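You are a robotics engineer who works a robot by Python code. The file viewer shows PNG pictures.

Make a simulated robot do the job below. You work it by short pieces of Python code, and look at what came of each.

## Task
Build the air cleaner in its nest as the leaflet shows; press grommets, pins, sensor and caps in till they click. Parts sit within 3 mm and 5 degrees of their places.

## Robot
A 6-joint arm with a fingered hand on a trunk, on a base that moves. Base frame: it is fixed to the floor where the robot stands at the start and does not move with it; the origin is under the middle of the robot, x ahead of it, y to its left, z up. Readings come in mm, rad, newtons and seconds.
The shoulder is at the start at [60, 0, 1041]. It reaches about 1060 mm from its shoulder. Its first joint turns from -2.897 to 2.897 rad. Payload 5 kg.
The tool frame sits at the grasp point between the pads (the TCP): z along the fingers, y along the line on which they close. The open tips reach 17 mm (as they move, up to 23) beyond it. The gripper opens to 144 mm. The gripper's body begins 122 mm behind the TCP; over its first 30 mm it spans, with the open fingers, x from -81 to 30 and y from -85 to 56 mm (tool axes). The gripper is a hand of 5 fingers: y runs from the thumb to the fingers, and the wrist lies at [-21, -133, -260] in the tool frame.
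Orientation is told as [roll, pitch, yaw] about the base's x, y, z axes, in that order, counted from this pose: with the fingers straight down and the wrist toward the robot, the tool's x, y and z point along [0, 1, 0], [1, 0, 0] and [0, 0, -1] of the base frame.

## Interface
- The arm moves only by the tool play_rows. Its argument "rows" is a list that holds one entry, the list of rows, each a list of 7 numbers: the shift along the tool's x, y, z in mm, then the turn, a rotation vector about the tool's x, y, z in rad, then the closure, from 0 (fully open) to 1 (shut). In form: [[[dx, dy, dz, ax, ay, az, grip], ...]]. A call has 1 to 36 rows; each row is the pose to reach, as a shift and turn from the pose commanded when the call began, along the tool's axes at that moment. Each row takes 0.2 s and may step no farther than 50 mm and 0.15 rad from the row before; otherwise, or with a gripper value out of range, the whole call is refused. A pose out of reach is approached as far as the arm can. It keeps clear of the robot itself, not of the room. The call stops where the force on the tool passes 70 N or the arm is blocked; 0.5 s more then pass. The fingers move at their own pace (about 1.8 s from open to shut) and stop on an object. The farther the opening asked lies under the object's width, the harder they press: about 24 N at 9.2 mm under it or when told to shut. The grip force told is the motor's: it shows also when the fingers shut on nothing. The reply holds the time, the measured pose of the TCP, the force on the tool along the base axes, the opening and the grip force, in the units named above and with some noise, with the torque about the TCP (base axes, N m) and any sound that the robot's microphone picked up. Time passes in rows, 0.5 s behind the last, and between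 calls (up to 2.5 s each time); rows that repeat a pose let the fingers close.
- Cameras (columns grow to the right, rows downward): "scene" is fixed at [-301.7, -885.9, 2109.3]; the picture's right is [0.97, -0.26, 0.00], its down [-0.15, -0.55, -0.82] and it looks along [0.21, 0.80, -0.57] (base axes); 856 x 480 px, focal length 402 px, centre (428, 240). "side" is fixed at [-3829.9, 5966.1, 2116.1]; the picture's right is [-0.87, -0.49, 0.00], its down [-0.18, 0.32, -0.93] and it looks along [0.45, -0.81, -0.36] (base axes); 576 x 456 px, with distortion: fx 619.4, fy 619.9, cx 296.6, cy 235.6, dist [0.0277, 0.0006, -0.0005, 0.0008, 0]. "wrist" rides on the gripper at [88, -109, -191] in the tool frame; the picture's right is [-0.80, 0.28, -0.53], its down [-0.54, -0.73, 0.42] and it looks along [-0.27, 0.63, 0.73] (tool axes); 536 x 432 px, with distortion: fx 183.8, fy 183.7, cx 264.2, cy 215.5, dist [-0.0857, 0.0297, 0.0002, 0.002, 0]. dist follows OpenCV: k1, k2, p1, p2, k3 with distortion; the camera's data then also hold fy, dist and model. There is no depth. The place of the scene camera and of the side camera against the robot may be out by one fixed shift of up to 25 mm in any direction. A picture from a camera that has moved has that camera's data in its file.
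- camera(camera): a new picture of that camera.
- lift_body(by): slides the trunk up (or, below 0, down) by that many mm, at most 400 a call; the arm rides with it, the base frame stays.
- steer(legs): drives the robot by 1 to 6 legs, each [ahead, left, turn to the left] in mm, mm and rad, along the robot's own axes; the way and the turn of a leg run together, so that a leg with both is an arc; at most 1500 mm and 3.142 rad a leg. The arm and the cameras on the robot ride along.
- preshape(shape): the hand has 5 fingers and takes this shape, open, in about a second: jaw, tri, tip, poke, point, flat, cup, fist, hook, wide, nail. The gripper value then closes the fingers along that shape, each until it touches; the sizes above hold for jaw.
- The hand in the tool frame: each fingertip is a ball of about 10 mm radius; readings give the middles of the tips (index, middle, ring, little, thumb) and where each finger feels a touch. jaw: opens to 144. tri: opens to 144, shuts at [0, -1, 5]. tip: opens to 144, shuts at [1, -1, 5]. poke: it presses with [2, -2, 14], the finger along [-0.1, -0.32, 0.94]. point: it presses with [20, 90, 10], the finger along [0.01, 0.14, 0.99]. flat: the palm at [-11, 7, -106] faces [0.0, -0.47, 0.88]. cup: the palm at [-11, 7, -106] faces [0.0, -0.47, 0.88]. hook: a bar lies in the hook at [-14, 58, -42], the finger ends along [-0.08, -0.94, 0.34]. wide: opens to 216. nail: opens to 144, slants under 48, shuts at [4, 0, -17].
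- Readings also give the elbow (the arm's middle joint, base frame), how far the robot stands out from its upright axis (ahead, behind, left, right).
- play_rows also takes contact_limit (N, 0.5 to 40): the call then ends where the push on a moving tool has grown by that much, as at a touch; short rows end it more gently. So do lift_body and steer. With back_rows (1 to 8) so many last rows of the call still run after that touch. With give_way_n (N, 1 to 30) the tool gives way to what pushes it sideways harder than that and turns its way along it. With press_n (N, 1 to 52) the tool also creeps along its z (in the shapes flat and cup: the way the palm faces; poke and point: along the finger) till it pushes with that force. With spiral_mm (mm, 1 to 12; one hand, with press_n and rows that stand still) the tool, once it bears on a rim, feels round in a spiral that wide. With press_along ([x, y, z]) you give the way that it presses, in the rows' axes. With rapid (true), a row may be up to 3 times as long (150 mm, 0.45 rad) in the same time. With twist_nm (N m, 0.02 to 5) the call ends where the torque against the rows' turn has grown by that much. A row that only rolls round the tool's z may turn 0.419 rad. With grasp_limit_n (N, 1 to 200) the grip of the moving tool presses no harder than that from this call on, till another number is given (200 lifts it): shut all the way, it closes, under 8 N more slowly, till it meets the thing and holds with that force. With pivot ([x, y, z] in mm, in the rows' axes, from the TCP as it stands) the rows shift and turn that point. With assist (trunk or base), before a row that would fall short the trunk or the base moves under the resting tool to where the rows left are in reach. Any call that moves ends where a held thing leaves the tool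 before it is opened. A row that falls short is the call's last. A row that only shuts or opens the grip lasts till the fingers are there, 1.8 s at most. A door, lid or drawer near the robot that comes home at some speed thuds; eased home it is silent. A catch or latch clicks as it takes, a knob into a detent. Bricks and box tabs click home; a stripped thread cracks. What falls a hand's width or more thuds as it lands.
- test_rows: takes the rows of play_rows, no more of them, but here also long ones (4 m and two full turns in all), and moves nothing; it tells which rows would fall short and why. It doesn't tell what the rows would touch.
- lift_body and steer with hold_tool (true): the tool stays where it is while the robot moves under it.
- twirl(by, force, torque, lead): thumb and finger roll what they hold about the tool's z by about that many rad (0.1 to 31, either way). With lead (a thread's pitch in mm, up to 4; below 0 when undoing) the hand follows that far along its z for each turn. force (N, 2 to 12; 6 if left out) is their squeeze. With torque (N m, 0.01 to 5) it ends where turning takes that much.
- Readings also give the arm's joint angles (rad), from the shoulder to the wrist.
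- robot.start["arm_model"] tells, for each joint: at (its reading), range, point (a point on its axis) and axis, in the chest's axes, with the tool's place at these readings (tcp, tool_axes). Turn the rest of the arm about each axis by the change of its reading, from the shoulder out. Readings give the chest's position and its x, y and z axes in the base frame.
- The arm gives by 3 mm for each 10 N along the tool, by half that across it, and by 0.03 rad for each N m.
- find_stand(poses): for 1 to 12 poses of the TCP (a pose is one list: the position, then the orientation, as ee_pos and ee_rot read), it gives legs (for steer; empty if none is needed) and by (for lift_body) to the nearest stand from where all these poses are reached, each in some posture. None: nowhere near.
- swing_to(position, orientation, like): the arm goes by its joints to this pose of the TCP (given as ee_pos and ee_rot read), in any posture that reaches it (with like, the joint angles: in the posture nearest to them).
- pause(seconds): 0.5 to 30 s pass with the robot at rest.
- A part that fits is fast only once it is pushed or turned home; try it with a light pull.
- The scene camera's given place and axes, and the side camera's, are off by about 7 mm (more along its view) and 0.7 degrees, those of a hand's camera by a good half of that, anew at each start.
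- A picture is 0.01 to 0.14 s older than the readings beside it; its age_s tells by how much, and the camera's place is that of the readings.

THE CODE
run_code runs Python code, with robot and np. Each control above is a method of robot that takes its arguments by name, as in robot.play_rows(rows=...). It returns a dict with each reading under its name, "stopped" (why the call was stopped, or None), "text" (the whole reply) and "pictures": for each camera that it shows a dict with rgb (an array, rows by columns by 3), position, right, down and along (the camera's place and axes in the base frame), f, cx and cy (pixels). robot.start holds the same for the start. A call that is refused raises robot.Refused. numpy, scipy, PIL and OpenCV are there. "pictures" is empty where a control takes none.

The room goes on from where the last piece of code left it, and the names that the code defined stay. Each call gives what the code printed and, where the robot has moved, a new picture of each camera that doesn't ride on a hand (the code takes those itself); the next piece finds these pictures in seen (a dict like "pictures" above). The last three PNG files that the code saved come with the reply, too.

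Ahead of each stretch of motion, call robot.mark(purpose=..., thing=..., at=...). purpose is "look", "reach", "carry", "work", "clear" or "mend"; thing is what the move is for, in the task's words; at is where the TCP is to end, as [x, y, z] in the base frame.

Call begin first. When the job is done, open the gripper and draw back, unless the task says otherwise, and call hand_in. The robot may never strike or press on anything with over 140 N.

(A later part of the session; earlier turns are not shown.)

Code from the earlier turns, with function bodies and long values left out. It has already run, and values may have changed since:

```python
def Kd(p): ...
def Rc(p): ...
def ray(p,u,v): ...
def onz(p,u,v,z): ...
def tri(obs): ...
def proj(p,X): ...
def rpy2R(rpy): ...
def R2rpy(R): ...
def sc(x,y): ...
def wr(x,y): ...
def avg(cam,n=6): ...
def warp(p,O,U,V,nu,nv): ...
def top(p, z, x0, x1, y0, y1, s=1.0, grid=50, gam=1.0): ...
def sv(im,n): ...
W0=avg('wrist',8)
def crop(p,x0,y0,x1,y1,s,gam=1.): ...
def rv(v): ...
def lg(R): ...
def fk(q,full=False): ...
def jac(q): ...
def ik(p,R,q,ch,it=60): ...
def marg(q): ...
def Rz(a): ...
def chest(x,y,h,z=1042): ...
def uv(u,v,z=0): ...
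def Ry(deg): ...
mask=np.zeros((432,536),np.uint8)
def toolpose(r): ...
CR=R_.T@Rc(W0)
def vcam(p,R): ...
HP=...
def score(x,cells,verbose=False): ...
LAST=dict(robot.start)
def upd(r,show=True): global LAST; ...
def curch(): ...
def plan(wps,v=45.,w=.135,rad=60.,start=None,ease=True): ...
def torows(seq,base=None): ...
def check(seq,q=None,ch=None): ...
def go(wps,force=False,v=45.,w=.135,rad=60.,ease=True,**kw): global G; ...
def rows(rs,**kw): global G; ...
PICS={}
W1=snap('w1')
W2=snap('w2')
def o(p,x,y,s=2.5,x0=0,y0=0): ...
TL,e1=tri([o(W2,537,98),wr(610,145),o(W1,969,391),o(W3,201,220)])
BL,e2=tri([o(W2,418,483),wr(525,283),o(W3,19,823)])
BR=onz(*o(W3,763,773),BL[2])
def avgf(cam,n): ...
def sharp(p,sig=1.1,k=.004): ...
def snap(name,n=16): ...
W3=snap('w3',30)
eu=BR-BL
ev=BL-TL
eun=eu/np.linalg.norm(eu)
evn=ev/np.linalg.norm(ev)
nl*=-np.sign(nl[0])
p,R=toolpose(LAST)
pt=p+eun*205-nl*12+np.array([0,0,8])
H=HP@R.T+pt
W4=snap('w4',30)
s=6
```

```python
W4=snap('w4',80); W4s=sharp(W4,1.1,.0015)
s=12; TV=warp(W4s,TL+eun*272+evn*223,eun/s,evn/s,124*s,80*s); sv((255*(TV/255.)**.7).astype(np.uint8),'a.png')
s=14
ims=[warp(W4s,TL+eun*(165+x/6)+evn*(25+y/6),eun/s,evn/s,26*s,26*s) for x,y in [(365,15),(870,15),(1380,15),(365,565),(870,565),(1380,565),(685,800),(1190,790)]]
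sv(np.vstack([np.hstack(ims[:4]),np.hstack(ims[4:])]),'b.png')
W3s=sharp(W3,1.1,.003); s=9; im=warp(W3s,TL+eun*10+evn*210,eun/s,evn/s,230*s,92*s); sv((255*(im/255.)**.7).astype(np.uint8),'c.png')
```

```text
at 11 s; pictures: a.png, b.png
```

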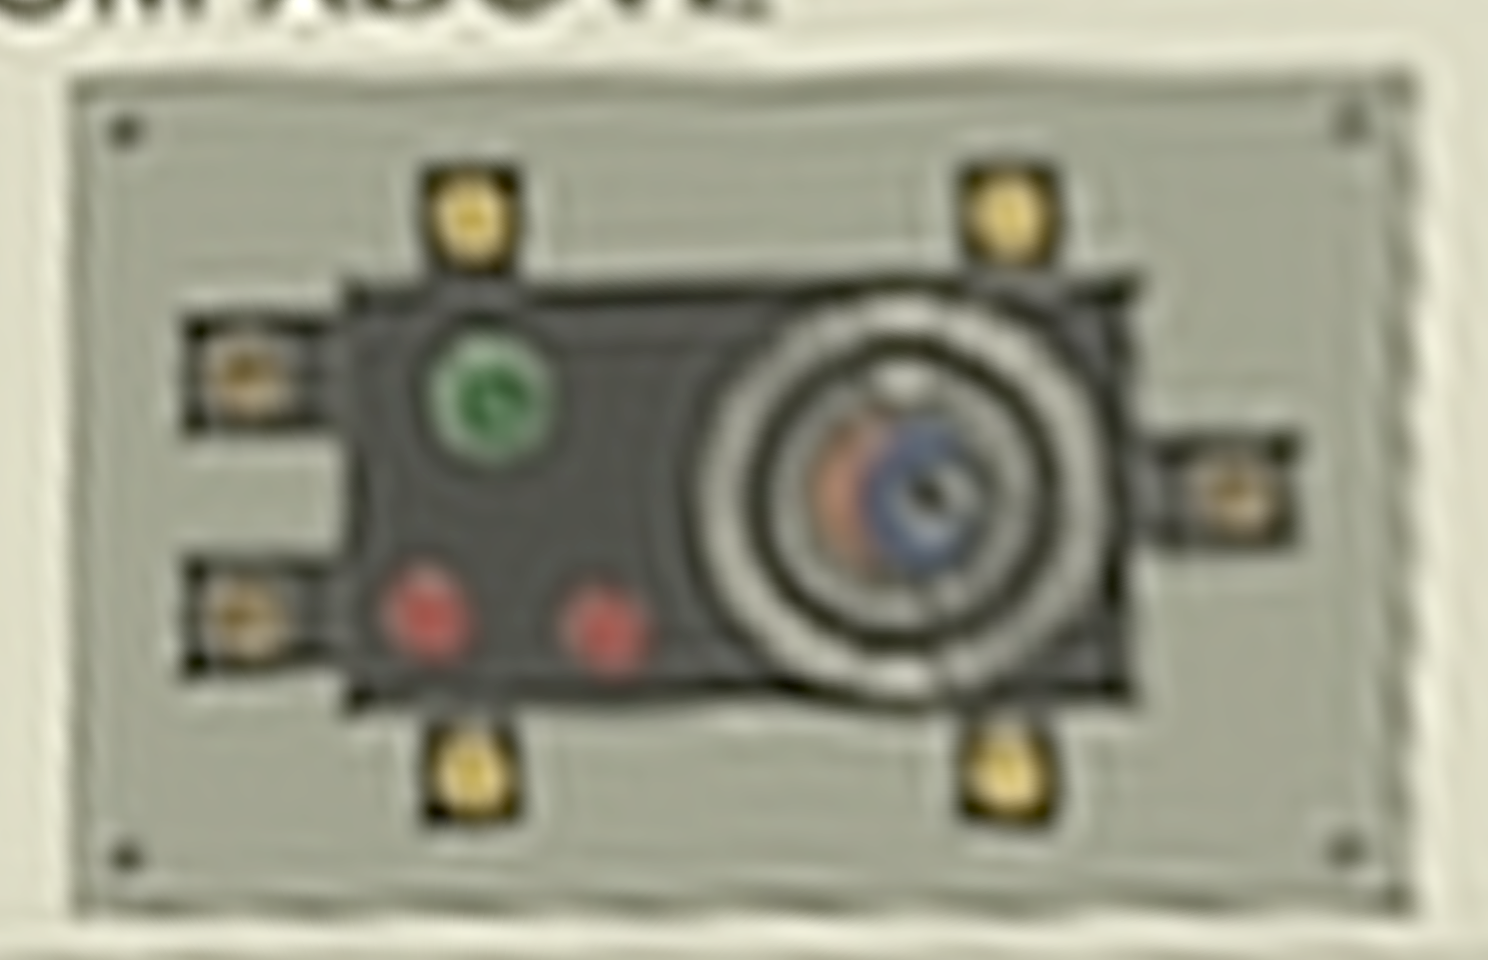

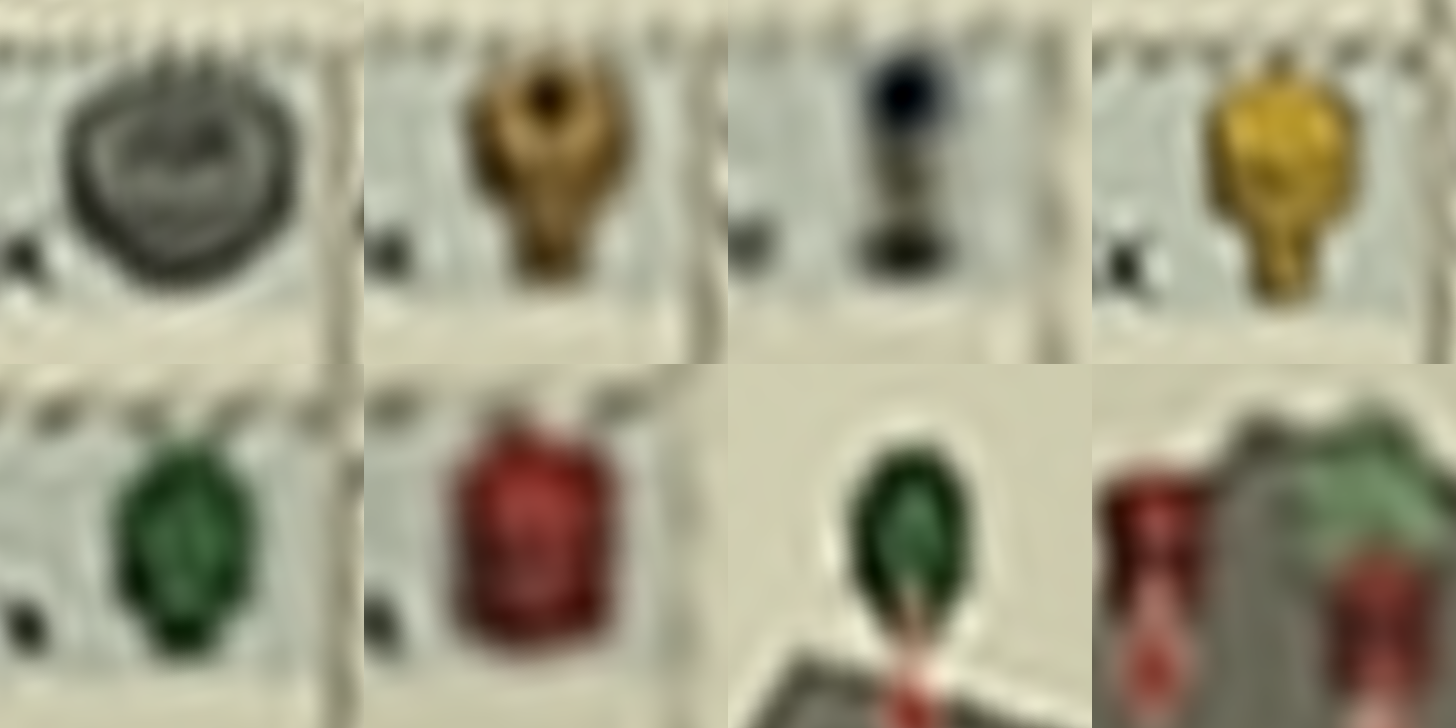

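```python
cp,cR=curch()
tests=[('housing',[480,885,880],5),('nest',[440,445,895],-166),('gromL',[410,560,895],14),('gromR',[470,335,895],14),('tray',[560,590,880],14),('pinN',[390,370,920],104),('pinN',[390,370,920],-76),('pinF',[500,520,920],-76),('blueL',[860,715,905],25),('orR',[830,-50,910],-25),('orL',[300,640,910],40),('capL',[835,630,865],25),('fil',[440,445,1010],14)]
for dz in (0,-60,-110):
    print(dz)
    for nm,p,y in tests:
        q=np.array([0,0,0,2.2,0,.6,0.])
        for t in np.linspace(0,1,9): q,e,s=ik(np.array([500,445,950])*(1-t)+t*np.array(p),Ry(14+t*(y-14)),q,(cp+[0,0,dz],cR))
        print('  ',nm,y,q,round(e,3),round(s,2),round(marg(q),2))
```

```text
0
   housing 5 [-0.84  0.59  0.    1.51 -1.02  0.95  1.22] 0.0 0.3 1.05
   nest -166 [-0.1   0.38  0.    1.79 -0.59  1.97  2.58] 0.0 0.37 0.43
   gromL 14 [-0.46 -0.24  0.    2.53 -0.93  0.44  1.05] 0.0 0.15 0.04
   gromR 14 [ 0.38 -0.27  0.    2.54  0.64  0.39 -1.12] 0.0 0.13 0.02
   tray 14 [-0.29  0.16  0.    2.13 -0.76  0.32  0.81] 0.0 0.12 0.43
   pinN 104 [ 0.44 -0.02  0.    2.23  0.15  1.54 -2.74] 0.0 0.45 0.26
   pinN -76 [-0.33 -0.19  0.    2.41 -1.07  1.47  1.79] 0.0 0.48 0.16
   pinF -76 [-0.46  0.28  0.    1.87 -1.07  1.63  1.78] 0.0 0.39 0.7
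   blueL 25 [-0.19  1.18  0.    0.42 -0.28  1.04 -0.28] 0.0 0.08 0.39
   orR -25 [ 0.73  0.93  0.    0.85 -0.17  0.83 -0.29] 0.0 0.21 0.82
   orL 40 [-0.74 -0.36  0.    2.58 -0.63  0.4   0.63] 0.0 0.13 -0.01
   capL 25 [-0.1   0.89  0.    1.04 -0.07  0.66 -0.33] 0.0 0.25 1.0
   fil 14 [-0.04 -0.52  0.    2.42 -0.22  0.69 -0.11] 0.0 0.19 0.15
-60
   housing 5 [-0.84  0.52  0.    1.46 -0.98  1.06  1.08] 0.0 0.31 1.11
   nest -166 [-0.1   0.31  0.    1.73 -0.7   2.17  2.47] 0.0 0.34 0.53
   gromL 14 [-0.46 -0.36  0.    2.45 -0.72  0.61  0.72] 0.0 0.2 0.12
   gromR 14 [ 0.38 -0.38  0.    2.46  0.34  0.57 -0.89] 0.0 0.18 0.1
   tray 14 [-0.29  0.07  0.    2.08 -0.57  0.47  0.53] 0.0 0.18 0.49
   pinN 104 [ 0.44 -0.1   0.    2.16  0.06  1.71 -2.72] 0.0 0.44 0.28
   pinN -76 [-0.33 -0.28  0.    2.32 -1.12  1.65  1.61] 0.0 0.48 0.24
   pinF -76 [-0.46  0.21  0.    1.8  -1.13  1.78  1.64] 0.0 0.38 0.77
   blueL 25 [-0.2   1.16  0.    0.32 -0.33  1.19 -0.32] 0.034 0.07 0.28
   orR -25 [ 0.73  0.91  0.    0.74 -0.23  0.99 -0.33] 0.0 0.17 0.7
   orL 40 [-0.74 -0.47  0.    2.49 -0.51  0.6   0.38] 0.0 0.18 0.08
   capL 25 [-0.1   0.84  0.    0.97 -0.12  0.8  -0.35] 0.0 0.24 0.94
   fil 14 [-0.04 -0.55  0.    2.29 -0.27  0.87 -0.17] 0.0 0.23 0.27
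-110
   housing 5 [-0.84  0.49  0.    1.39 -0.97  1.16  0.97] 0.0 0.31 1.18
   nest -166 [-0.1   0.27  0.    1.66 -0.82  2.36  2.36] 0.0 0.3 0.5
   gromL 14 [-0.46 -0.42  0.    2.36 -0.66  0.76  0.56] 0.0 0.23 0.2
   gromR 14 [ 0.38 -0.44  0.    2.38  0.2   0.73 -0.82] 0.0 0.22 0.19
   tray 14 [-0.29  0.01  0.    2.01 -0.51  0.6   0.39] 0.0 0.22 0.55
   pinN 104 [ 0.44 -0.15  0.    2.07 -0.01  1.86 -2.72] 0.0 0.43 0.29
   pinN -76 [-0.33 -0.33  0.    2.24 -1.17  1.8   1.47] 0.0 0.47 0.33
   pinF -76 [-0.46  0.17  0.    1.72 -1.19  1.91  1.51] 0.0 0.36 0.84
   blueL 25 [-0.2   1.18  0.    0.17 -0.38  1.35 -0.37] 0.085 0.09 0.13
   orR -25 [ 0.73  0.94  0.    0.57 -0.28  1.16 -0.37] 0.0 0.12 0.53
   orL 40 [-0.74 -0.52  0.    2.4  -0.48  0.76  0.26] 0.0 0.21 0.17
   capL 25 [-0.1   0.82  0.    0.88 -0.17  0.92 -0.37] 0.0 0.21 0.85
   fil 14 [-0.04 -0.55  0.    2.17 -0.31  1.02 -0.22] 0.0 0.25 0.39
at 11 s; pictures: none, as the robot has not moved
```

```python
robot.mark(purpose='reach',thing='housing',at=[480,885,885])
r=go([([670,90,1075],rpy2R([0.2,-0.25,-0.1])),([505,360,1095],Ry(14))],rad=120)
W5=snap('w5')
r=upd(robot.lift_body(by=-70)); print(r['chest position'])
W6=snap('w6')
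sv(crop(W6,0,0,536,432,2.5,.9),'a.png')
```

```text
rows 13 maxerr 0.0001 minsv 0.22 minmarg 0.45 maxdq 0.21 qend [ 0.28 -0.38  0.    2.12 -0.01  0.93 -0.64]
t 15.1 p [ 506.1  362.6 1092.3] rpy [ 0.17 -0.17 13.81] F [0.9, -0.5, -0.3] w 143.8 gf 0.1 stop None | joints allow a turn about the tool's z of: [2.793, -1.745]
t 16.5 p [ 505.9  363.6 1024.8] rpy [ 0.17 -0.17 13.81] F [0.1, -0.1, -0.5] w 143.8 gf 0.0 stop None | 
[6.0, 309.0, 970.9]
at 17 s; pictures: scene, side, a.png
```

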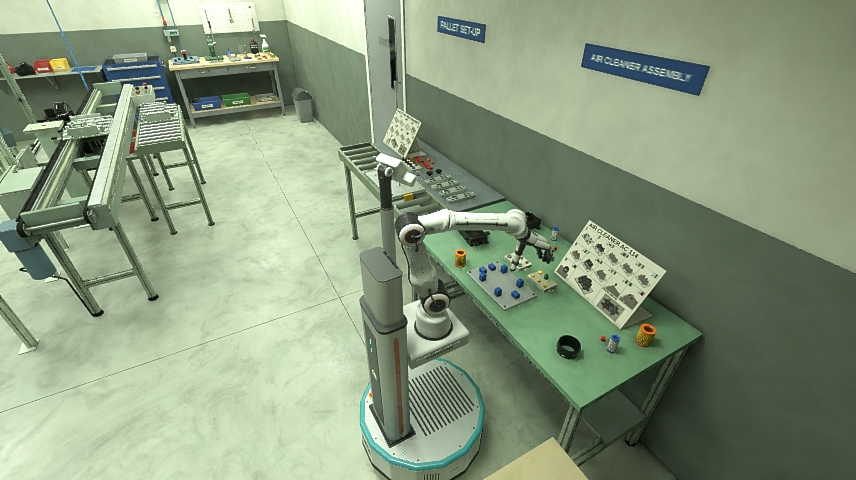

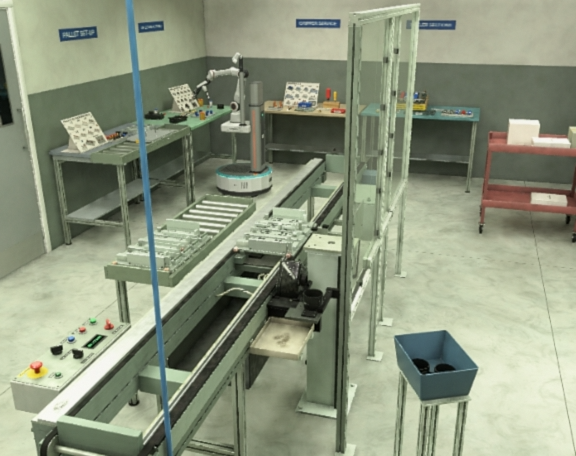

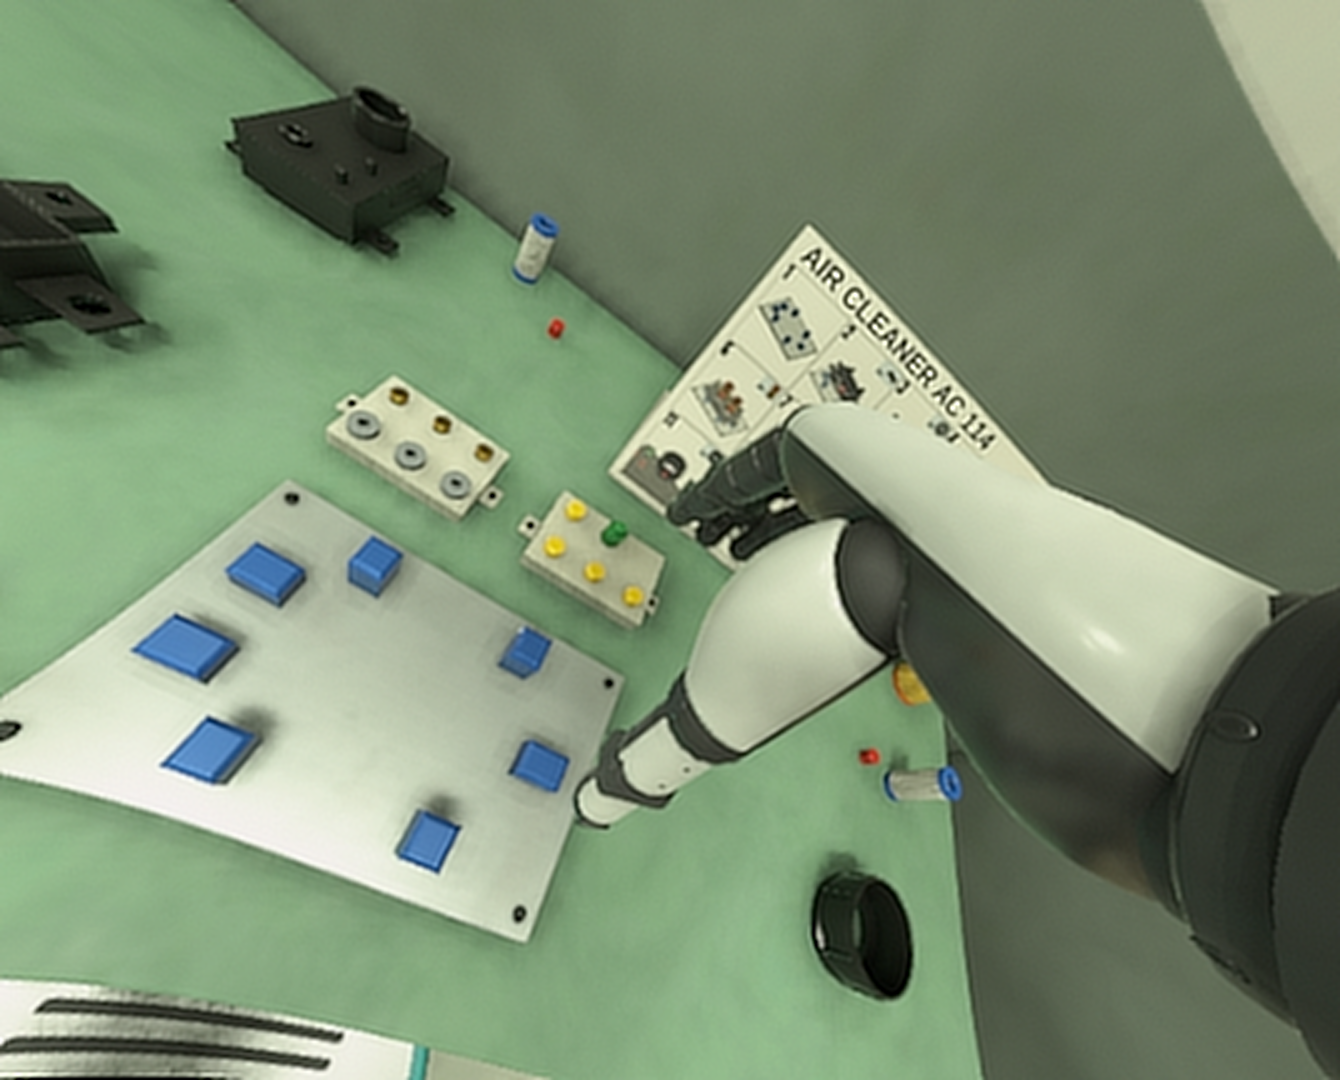

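```python
np.set_printoptions(precision=4,suppress=True,linewidth=160)
for i in range(4):
    r=robot.camera(camera='wrist'); w=r['pictures']['wrist']; print(r.keys() if i==0 else '',w['position'],w['along'],w['age_s'])
np.set_printoptions(precision=2,suppress=True,linewidth=160)
for k,P in PICS.items():
    p,R=toolpose(P['state']); cp,cR=np.array(P['state']['chest position']),np.array(P['state']['chest axes']).T
    pf,Rf=fk(np.array(P['state']['joint angles']))
    print(k,R.T@(P['position']-p),np.degrees(lg((R@CR).T@Rc(P))),'fk',cp+cR@pf-p,np.degrees(lg(R.T@cR@Rf)),P['state']['chest position'],P['state']['robot x, y, heading'])
sv(top(W6,858,280,720,250,680,3.2,20),'a.png'); sv(top(W5,858,280,720,250,680,3.2,20),'b.png')
```

```text
dict_keys(['stopped', 'text', 'taken', 'pictures']) [ 378.2  420.4 1216. ] [ 0.6735 -0.1084 -0.7312] 0.024
 [ 378.2  420.4 1216. ] [ 0.6735 -0.1084 -0.7312] 0.024
 [ 378.2  420.4 1216. ] [ 0.6735 -0.1084 -0.7312] 0.024
 [ 378.2  420.4 1216. ] [ 0.6735 -0.1084 -0.7312] 0.024
w0 [  87.19 -109.99 -191.8 ] [-0. -0. -0.] fk [-0.74 -0.67  1.66] [ 0.01 -0.08 -0.11] [-1.4, 2.2, 1041.9] [-0.3, 1.4, 0.005]
w1 [  88.44 -109.19 -191.8 ] [-0.01  0.05  0.04] fk [ 1.21 -0.74  0.31] [-0.   -0.06  0.08] [4.4, 308.8, 1040.3] [4.3, 305.0, 0.245]
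w2 [  89.01 -109.64 -191.7 ] [0.07 0.16 0.07] fk [ 0.76 -0.34  0.5 ] [-0.02  0.06  0.07] [5.4, 307.1, 1041.8] [4.3, 305.1, 0.245]
w3 [  87.2  -108.49 -193.62] [-0.19 -0.2   0.  ] fk [-0.57 -1.83  1.8 ] [0.22 0.06 0.  ] [5.8, 306.9, 1041.8] [4.3, 305.1, 0.245]
w4 [  88.41 -108.59 -191.05] [-0.1  -0.04  0.13] fk [ 2.2   0.59 -2.06] [ 0.11  0.11 -0.02] [6.8, 307.1, 1040.3] [4.3, 305.1, 0.245]
w5 [  88.33 -108.84 -192.16] [-0.09  0.05  0.05] fk [ 1.71 -2.66  1.79] [ 0.02 -0.05 -0.03] [5.8, 306.8, 1041.3] [4.3, 305.1, 0.245]
w6 [  86.21 -109.88 -191.27] [-0.09  0.   -0.06] fk [ 1.9  -1.14 -0.77] [ 0.07 -0.03 -0.  ] [6.0, 309.0, 970.9] [4.3, 305.1, 0.245]
at 17 s; pictures: a.png, b.png
```

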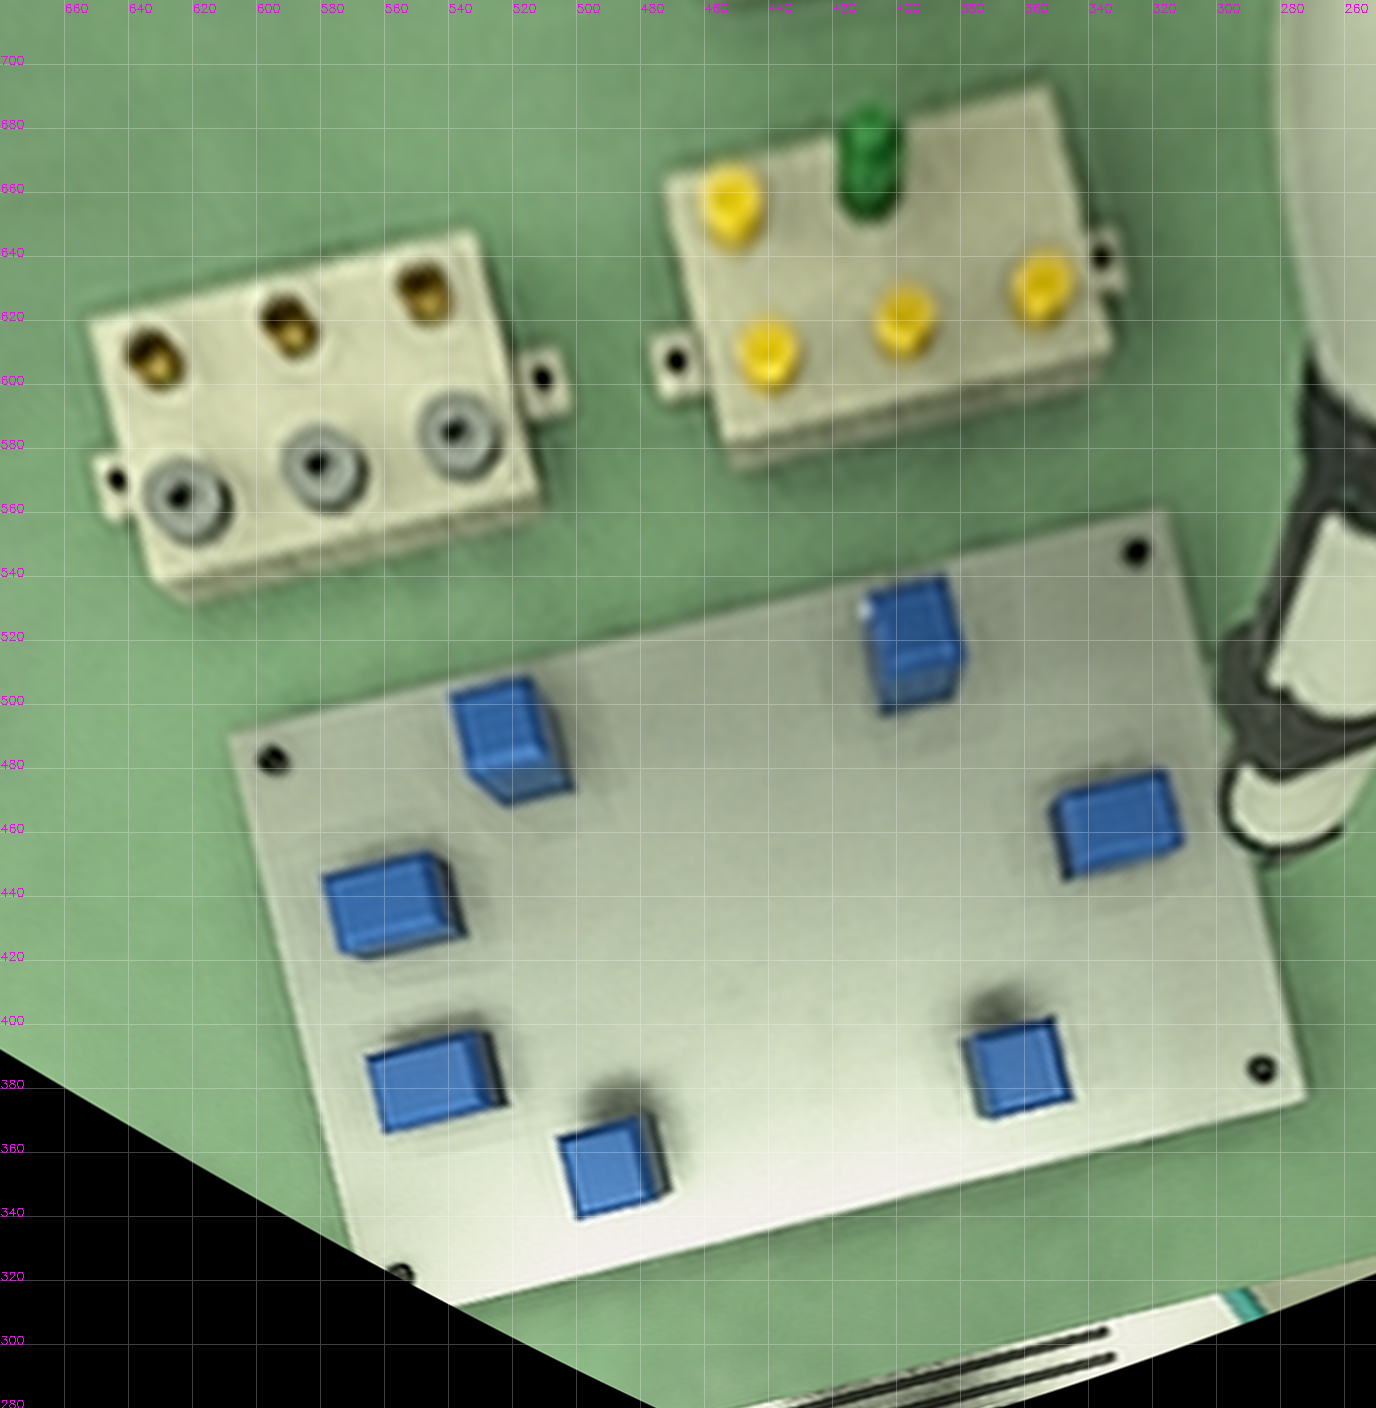

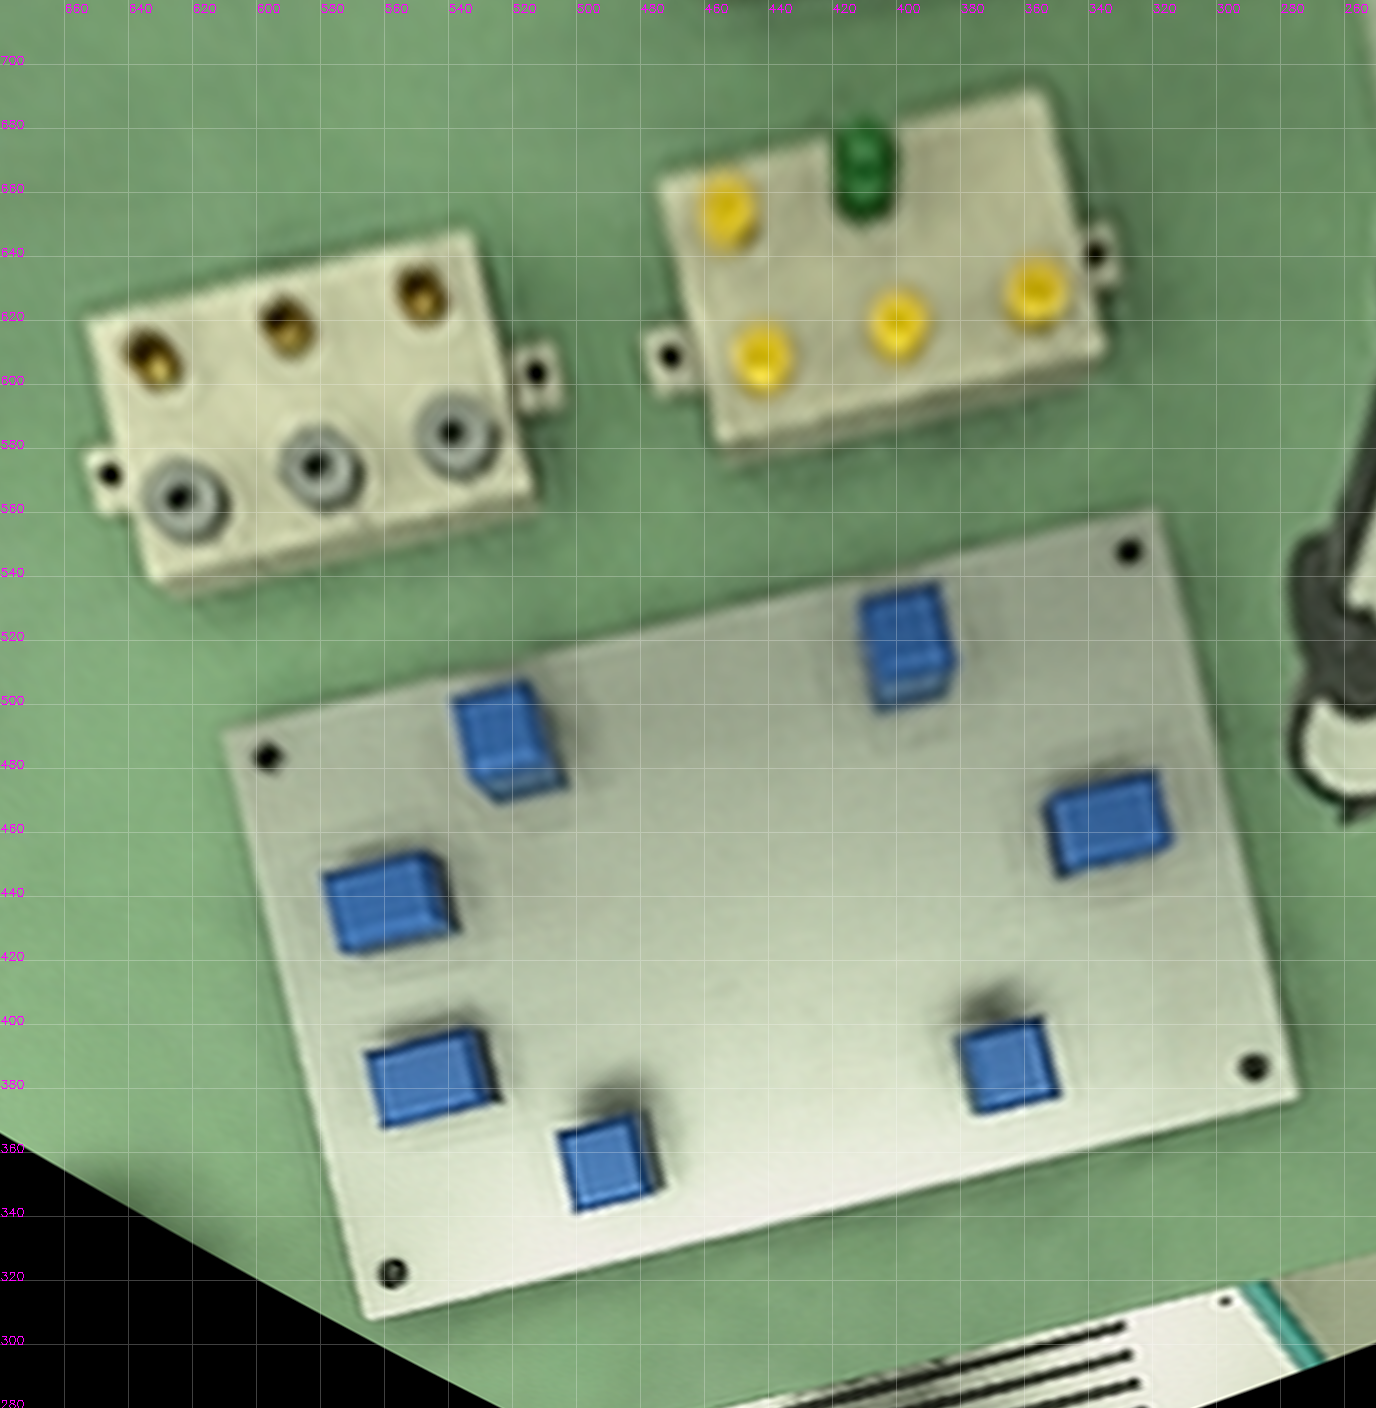

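```python
np.set_printoptions(precision=4,suppress=True,linewidth=160)
for P in (W5,W6): print(P['position'],P['right'],P['along'])
print(W0['position'],W1['position'],W0['along'],W1['along'])
np.set_printoptions(precision=2,suppress=True,linewidth=160)
PICS['w0']=W0=dict(sharp(W0,1.1,.01)); PICS['w1']=W1=sharp(W1,1.1,.01); PICS['w2']=W2=sharp(W2,1.1,.01); PICS['w3']=W3; PICS['w4']=W4
def lum(p): return p['rgb'].astype(np.float32).mean(2)
def blob(p,X,rad=3.5,sign=-1,it=3,ch=None):
    # centroid of a dark (or bright) spot near the 3D point X, in a window of 2*rad mm on the level plane
    X=np.array(X,float).copy(); s=4; n=int(rad*2*s)
    for k in range(it):
        im=warp(p,X+[n/s,n/s,0],[0,-1/s,0],[-1/s,0,0],2*n+1,2*n+1).astype(np.float32)
        g=(im.mean(2) if ch is None else im@np.array(ch,np.float32))*sign
        yy,xx=np.mgrid[-n:n+1,-n:n+1]; rr=np.hypot(xx,yy); m=rr<=n
        bg=np.median(g[(rr>n*.75)&m]); pk=g[rr<n*.7].max(); wgt=np.clip((g-bg)/(pk-bg+1e-6)-.35,0,.3)*m
        if wgt.sum()==0: return None,X,0
        X=X+[-(wgt*yy).sum()/wgt.sum()/s,-(wgt*xx).sum()/wgt.sum()/s,0]
    return proj(p,X)[0],X,pk-bg
LM={'nBL':[483,595,858],'nBR':[547,326,858],'nFR':[386,287,858],'nFL':[322,556,858],'t1L':[566,643,853],'t1R':[596,511,853],'t2L':[601,469,853],'t2R':[632,337,853]}
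for k,X in LM.items():
    for n in ('w0','w2','w5','w6'):
        u,Xb,c=blob(PICS[n],X,5)
        if u is not None and 2<u[0]<533 and 2<u[1]<430 and not mask[int(u[1]),int(u[0])]: print(k,n,u,Xb,round(float(c)))
```

```text
[ 378.9  421.7 1284.4] [ 0.4643 -0.7069  0.5337] [ 0.6738 -0.1091 -0.7308]
[ 378.2  420.4 1216. ] [ 0.4659 -0.7056  0.5338] [ 0.6735 -0.1084 -0.7312]
[  21.1  488.9 1291.9] [ -91.7  786.9 1292.6] [ 0.6268 -0.268  -0.7316] [ 0.6732 -0.11   -0.7313]
nBL w0 [206.84 149.15] [488.22 597.02 858.  ] 150
nBL w5 [118.72 215.2 ] [483.43 596.39 858.  ] 168
nBL w6 [116.37 198.91] [482.42 594.72 858.  ] 167
nBR w2 [190.21 295.41] [546.66 322.96 858.  ] 145
nBR w5 [229.97 278.14] [547.7  327.17 858.  ] 142
nBR w6 [243.07 272.86] [547.47 324.99 858.  ] 131
nFR w5 [196.31 357.74] [386.55 288.18 858.  ] 195
nFR w6 [207.32 365.11] [385.95 285.7  858.  ] 191
nFL w0 [190.52 187.6 ] [326.63 557.9  858.  ] 161
nFL w5 [ 30.29 295.56] [322.14 557.39 858.  ] 212
t1L w0 [204.48 132.61] [554.29 642.32 853.  ] 49
t1L w5 [139.09 179.23] [573.91 648.43 853.  ] 195
t1L w6 [140.23 160.83] [572.69 646.49 853.  ] 183
t1R w0 [239.36 152.02] [583.29 509.66 853.  ] 43
t1R w2 [ 92.45 227.83] [594.93 514.83 853.  ] 76
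t1R w5 [184.28 215.28] [588.17 513.13 853.  ] 63
t1R w6 [194.45 198.82] [599.32 512.59 853.  ] 116
t2L w0 [250.96 158.77] [592.77 460.87 853.  ] 27
t2L w2 [127.55 232.29] [610.73 466.66 853.  ] 179
t2L w5 [200.36 227.1 ] [595.05 464.99 853.  ] 59
t2L w6 [211.69 209.65] [610.5  469.32 853.  ] 153
t2R w0 [280.42 174.44] [627.95 327.65 853.  ] 18
t2R w2 [203.21 254.86] [626.24 328.91 853.  ] 71
t2R w5 [245.06 254.25] [626.52 331.59 853.  ] 64
t2R w6 [258.18 246.69] [626.   330.03 853.  ] 53
at 17 s; pictures: none, as the robot has not moved
```

```python
from scipy.optimize import least_squares
CR=np.mean([toolpose(P['state'])[1].T@Rc(P) for P in PICS.values()],0); U_,_,V_=np.linalg.svd(CR); CR=U_@V_
print(np.mean([toolpose(P['state'])[1].T@(P['position']-toolpose(P['state'])[0]) for P in PICS.values()],0))
CP=np.array([87.9,-109.2,-191.4])
def fused(P):
    if 'raw' not in P: P['raw']=(np.array(P['position']),Rc(P))
    p1,R1=toolpose(P['state']); R2=P['raw'][1]@CR.T
    R=R1@rv(.5*lg(R1.T@R2)); p2=P['raw'][0]-R2@CP
    return (p1+p2)/2,R
HE=np.zeros(6); DP={}; OBS={}
def campose(P,he,dp):
    p,R=P['fz']; R=rv(dp[3:]*1e-3)@R; p=p+dp[:3]
    return p,R,p+R@(CP+he[:3]),R@rv(he[3:]*1e-3)@CR
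def setcam(n):
    P=PICS[n]
    if 'fz' not in P: P['fz']=fused(P)
    p,R,c,M=campose(P,HE,DP.get(n,np.zeros(6))); P['tcp']=p;P['R']=R
    P['position']=c;P['right'],P['down'],P['along']=M.T
KW,DW=Kd(W0)
def pj(c,M,X):
    Xc=(np.atleast_2d(X)-c)@M; x=Xc[:,0]/Xc[:,2];y=Xc[:,1]/Xc[:,2];r2=x*x+y*y;d=DW;g=1+d[0]*r2+d[1]*r2*r2
    return np.c_[KW[0,0]*(x*g+2*d[2]*x*y+d[3]*(r2+2*x*x))+KW[0,2],KW[1,1]*(y*g+d[2]*(r2+2*y*y)+2*d[3]*x*y)+KW[1,2]]
EXTRA=[]
def ba(verbose=True):
    global HE
    for n in PICS: setcam(n)
    ns=sorted({n for (k,n) in OBS}); ks=sorted({k for (k,n) in OBS})
    byn={n:[k for k in ks if (k,n) in OBS] for n in ns}; ki={k:i for i,k in enumerate(ks)}
    UV={n:np.array([OBS[k,n][:2] for k in byn[n]]) for n in ns}; SG={n:np.array([OBS[k,n][2] for k in byn[n]])[:,None] for n in ns}
    X0=np.array([LM[k] for k in ks],float)
    def un(x): return x[:6],x[6:6+6*len(ns)].reshape(-1,6),x[6+6*len(ns):].reshape(-1,3)
    def f(x):
        he,dp,X=un(x); r=[he/[2.5,2.5,2.5,5,5,5],(dp/[.6,.6,.6,1,1,1]).ravel(),((X-X0)/60).ravel()]
        for i,n in enumerate(ns):
            _,_,c,M=campose(PICS[n],he,dp[i]); r.append(((pj(c,M,X[[ki[k] for k in byn[n]]])-UV[n])/SG[n]).ravel())
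        for e in EXTRA: r.append(np.atleast_1d(e(he,{k:X[i] for k,i in ki.items()})))
        return np.concatenate(r)
    s=least_squares(f,np.r_[HE,np.array([DP.get(n,np.zeros(6)) for n in ns]).ravel(),X0.ravel()],loss='soft_l1',f_scale=2)
    he,dp,X=un(s.x); HE=he.copy(); sd=np.sqrt(np.diag(np.linalg.inv(s.jac.T@s.jac)))
    for i,n in enumerate(ns): DP[n]=dp[i].copy()
    for k in ks: LM[k]=X[ki[k]].copy()
    for n in PICS: setcam(n)
    print('HE',HE,'sd',sd[:6],'cost',round(s.cost,1),'nobs',len(OBS))
    for (k,n),ob in OBS.items():
        e=proj(PICS[n],LM[k])[0]-ob[:2]
        if np.linalg.norm(e)>2.5*ob[2]: print('  out',k,n,e)
    if verbose:
        for k in ks: print(' ',k,LM[k],un(sd)[2][ki[k]],sum((k,n) in OBS for n in ns))
for n in PICS: setcam(n)
def add(k,n,u,v,sg=.4): OBS[k,n]=np.array([u,v,sg])
def addblob(k,n,X=None,rad=4.5,sg=.2,**kw):
    u,Xb,c=blob(PICS[n],LM[k] if X is None else X,rad,**kw)
    if u is not None: add(k,n,*u,sg)
    return Xb,c
def t2w(x,y,z=858): return [720-y/3.2,680-x/3.2,z]
for k,a,b in [('nBL',(273,759),(267,757)),('nBR',(1136,551),(1129,551)),('nFR',(1262,1069),(1254,1067)),('nFL',None,(393,1272)),('t1L',(118,480),(111,474)),('t1R',(542,378),(536,373)),('t2L',(676,360),(671,356)),('t2R',(1102,257),(1096,254)),('g1',(180,496),(179,498)),('g2',(318,464),(317,465)),('g3',(455,431),(453,432))]:
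    for n,c in (('w6',a),('w5',b)):
        if c is not None: addblob(k,n,t2w(*c),rad=3.2 if k[0]!='n' else 4.5)
    LM[k]=np.array(t2w(*b))
for k,n,x,y in [('nBR','w2',476,740),('t1R','w2',252,563),('t2L','w2',320,581),('t2R','w2',512,619),('g3','w2',174,567),('g2','w2',70,550)]:
    addblob(k,n,onz(*o(PICS[n],x,y),858),rad=3.2 if k[0]!='n' else 4.5)
for k,x,y in [('nBL',885,648),('nFL',805,840),('nBR',1235,828),('nFR',1222,1015)]:
    addblob(k,'w0',onz(*o(PICS['w0'],x,y,5,30,20),858),rad=6,sg=.3)
LM['TL']=TL;LM['BL']=BL;LM['BR']=BR;LM['TR']=TL+eu
for k,n,x,y in [('TL','w2',537,98),('TL','w1',969,391),('TL','w3',201,220),('TL','w6',808,224),('BL','w2',418,483),('BL','w3',19,823),('BL','w6',609,472),('TR','w2',938,361),('TR','w4',585,353),('BR','w3',763,773),('BR','w4',512,809)]:
    add(k,n,*o(PICS[n],x,y)[1:],.7)
red=[1,-.5,-.5]
LM['capL']=np.array([838,634,860.]);LM['capR']=np.array([690,10,860.])
for k,n,x,y in [('capL','w2',303,328),('capL','w6',556,328),('capL','w0',596,530),('capR','w3',852,903),('capR','w4',548,1020),('capR','w6',869,757)]:
    addblob(k,n,onz(*o(PICS[n],x,y),860),rad=14,sg=.35,sign=1,ch=red)
ba()
```

```text
[  87.83 -109.23 -191.92]
HE [ 0.29 -5.14 -0.24  2.22 -1.22  9.31] sd [1.89 1.59 1.92 2.64 3.04 1.88] cost 576.3 nobs 48
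  out capL w6 [2.02 0.95]
  out capL w0 [ -0.71 -97.55]
  BL [723.18 454.04 852.73] [2.96 2.5  3.97] 3
  BR [788.38  37.75 853.89] [3.06 2.26 3.81] 2
  TL [ 873.83  478.99 1113.85] [3.51 2.47 2.34] 4
  TR [ 936.84   61.97 1116.05] [5.11 2.28 2.1 ] 2
  capL [802.19 607.8  882.22] [4.7  3.47 4.6 ] 3
  capR [685.73  12.3  859.73] [2.01 1.91 2.55] 3
  g1 [552.52 611.74 874.6 ] [3.54 3.8  6.72] 2
  g2 [561.97 570.85 874.21] [2.06 2.19 2.97] 3
  g3 [571.35 529.99 874.39] [2.08 2.06 2.95] 3
  nBL [477.67 591.13 861.85] [1.91 1.91 3.04] 3
  nBR [539.17 324.   861.69] [1.88 1.82 2.76] 4
  nFL [317.77 554.03 862.25] [1.88 1.82 2.66] 2
  nFR [379.11 286.99 862.38] [1.73 2.04 2.73] 3
  t1L [569.32 643.5  853.01] [3.86 4.36 7.21] 2
  t1R [599.82 508.77 853.7 ] [2.22 2.04 3.15] 3
  t2L [605.01 466.34 853.47] [2.27 1.93 3.2 ] 3
  t2R [633.91 332.76 857.02] [2.71 1.85 3.78] 3
at 17 s; pictures: none, as the robot has not moved
```

```python
addblob('capL','w0',onz(*o(PICS['w0'],596,265),860),rad=22,sg=.35,sign=1,ch=red); ba()
ims=[top(PICS[n],900,380,600,740,1040,2.6,20,.55) for n in ('w0','w1')]
sv(np.hstack(ims),'a.png')
sv(np.hstack([crop(PICS['w0'],45,45,180,135,6,.5),crop(PICS['w1'],215,125,305,215,6,.5)]),'b.png')
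```

```text
HE [ 0.63 -4.92 -0.42  3.19 -1.88  9.45] sd [1.9  1.56 1.92 2.51 3.02 1.87] cost 7.9 nobs 48
  BL [723.   454.07 852.81] [2.92 2.49 3.96] 3
  BR [788.13  37.89 854.12] [3.05 2.25 3.81] 2
  TL [ 873.91  479.12 1113.66] [3.51 2.47 2.33] 4
  TR [ 936.48   62.19 1116.07] [5.08 2.27 2.09] 2
  capL [828.61 626.57 858.48] [3.75 2.69 3.77] 3
  capR [685.53  12.46 860.05] [1.99 1.9  2.55] 3
  g1 [552.25 611.94 874.52] [3.52 3.78 6.71] 2
  g2 [562.36 571.55 872.97] [2.02 2.16 2.93] 3
  g3 [571.77 530.55 873.17] [2.04 2.04 2.92] 3
  nBL [477.33 591.22 861.91] [1.88 1.91 2.99] 3
  nBR [539.39 323.83 860.81] [1.86 1.81 2.71] 4
  nFL [317.47 554.1  862.41] [1.84 1.82 2.64] 2
  nFR [378.89 286.83 862.  ] [1.7  2.03 2.7 ] 3
  t1L [569.14 643.83 852.66] [3.83 4.34 7.21] 2
  t1R [600.33 509.25 852.36] [2.19 2.02 3.11] 3
  t2L [605.54 466.66 852.16] [2.24 1.92 3.17] 3
  t2R [634.53 332.6  855.84] [2.69 1.84 3.74] 3
at 17 s; pictures: a.png, b.png
```

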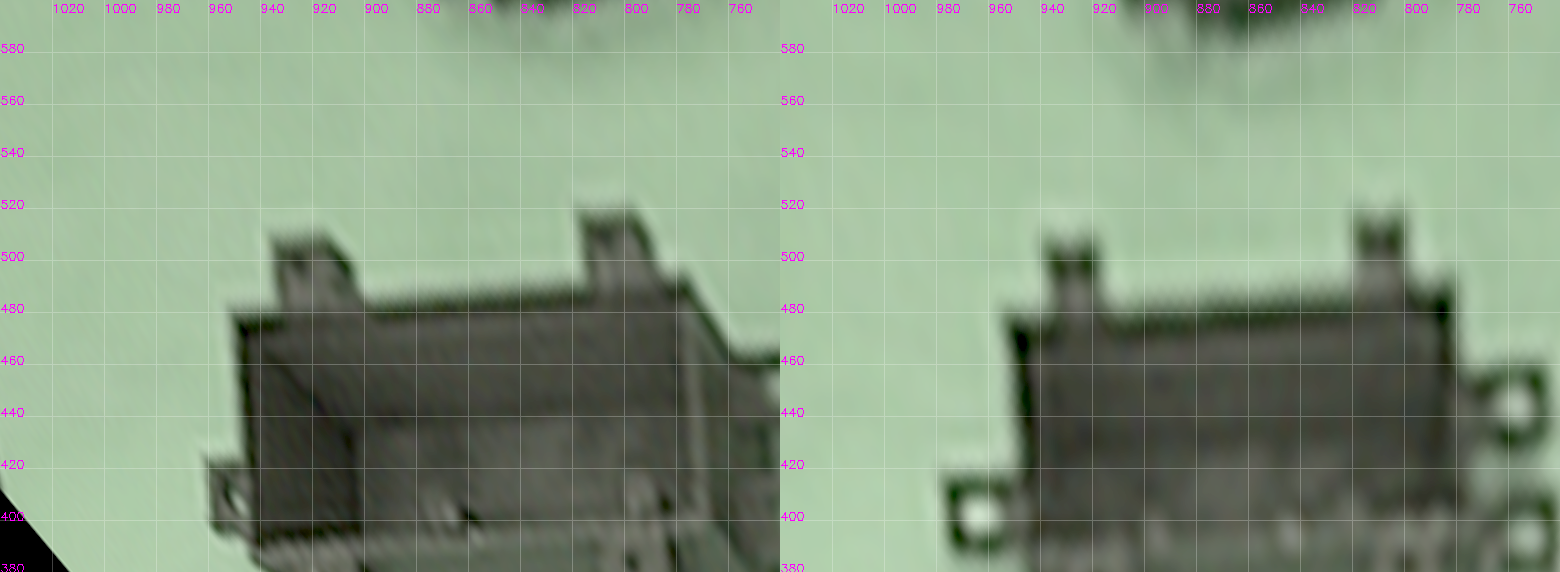

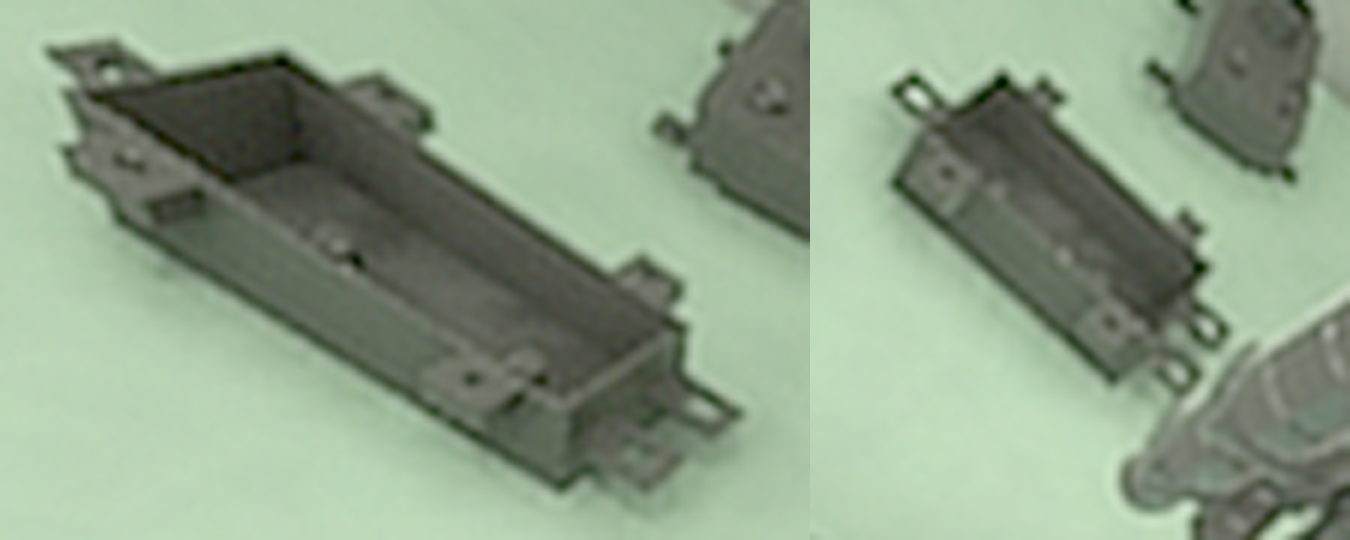

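```python
robot.mark(purpose='reach',thing='housing',at=[437,864,880])
r=upd(robot.preshape(shape='tri')); print(r['fingertips'])
r=go([([452,765,985],Ry(5))])
W=snap('w7'); setcam('w7'); sv(crop(W,0,0,536,432,2.5,.7),'a.png')
```

```text
t 17.4 p [ 505.8  363.6 1024.4] rpy [ 0.06 -0.17 13.81] F [0.8, -0.3, -0.6] w 142.2 gf 0.2 stop None | 
[[11.9, 80.2, 4.6], [-12.8, 81.8, 5.6], [-35.8, -11.0, -71.3], [-52.0, -13.7, -80.0], [0.8, -83.1, 1.9]]
rows 11 maxerr 0.0001 minsv 0.25 minmarg 0.42 maxdq 0.24 qend [-0.77  0.11  0.    1.73 -0.93  1.14  0.89]
t 20.7 p [449.8 762.  984.2] rpy [-0.4   0.    5.27] F [0.3, -0.1, 0.2] w 142.2 gf 0.0 stop None | joints allow a turn about the tool's z of: [1.571, -2.618]
at 21 s; pictures: scene, side, a.png
```

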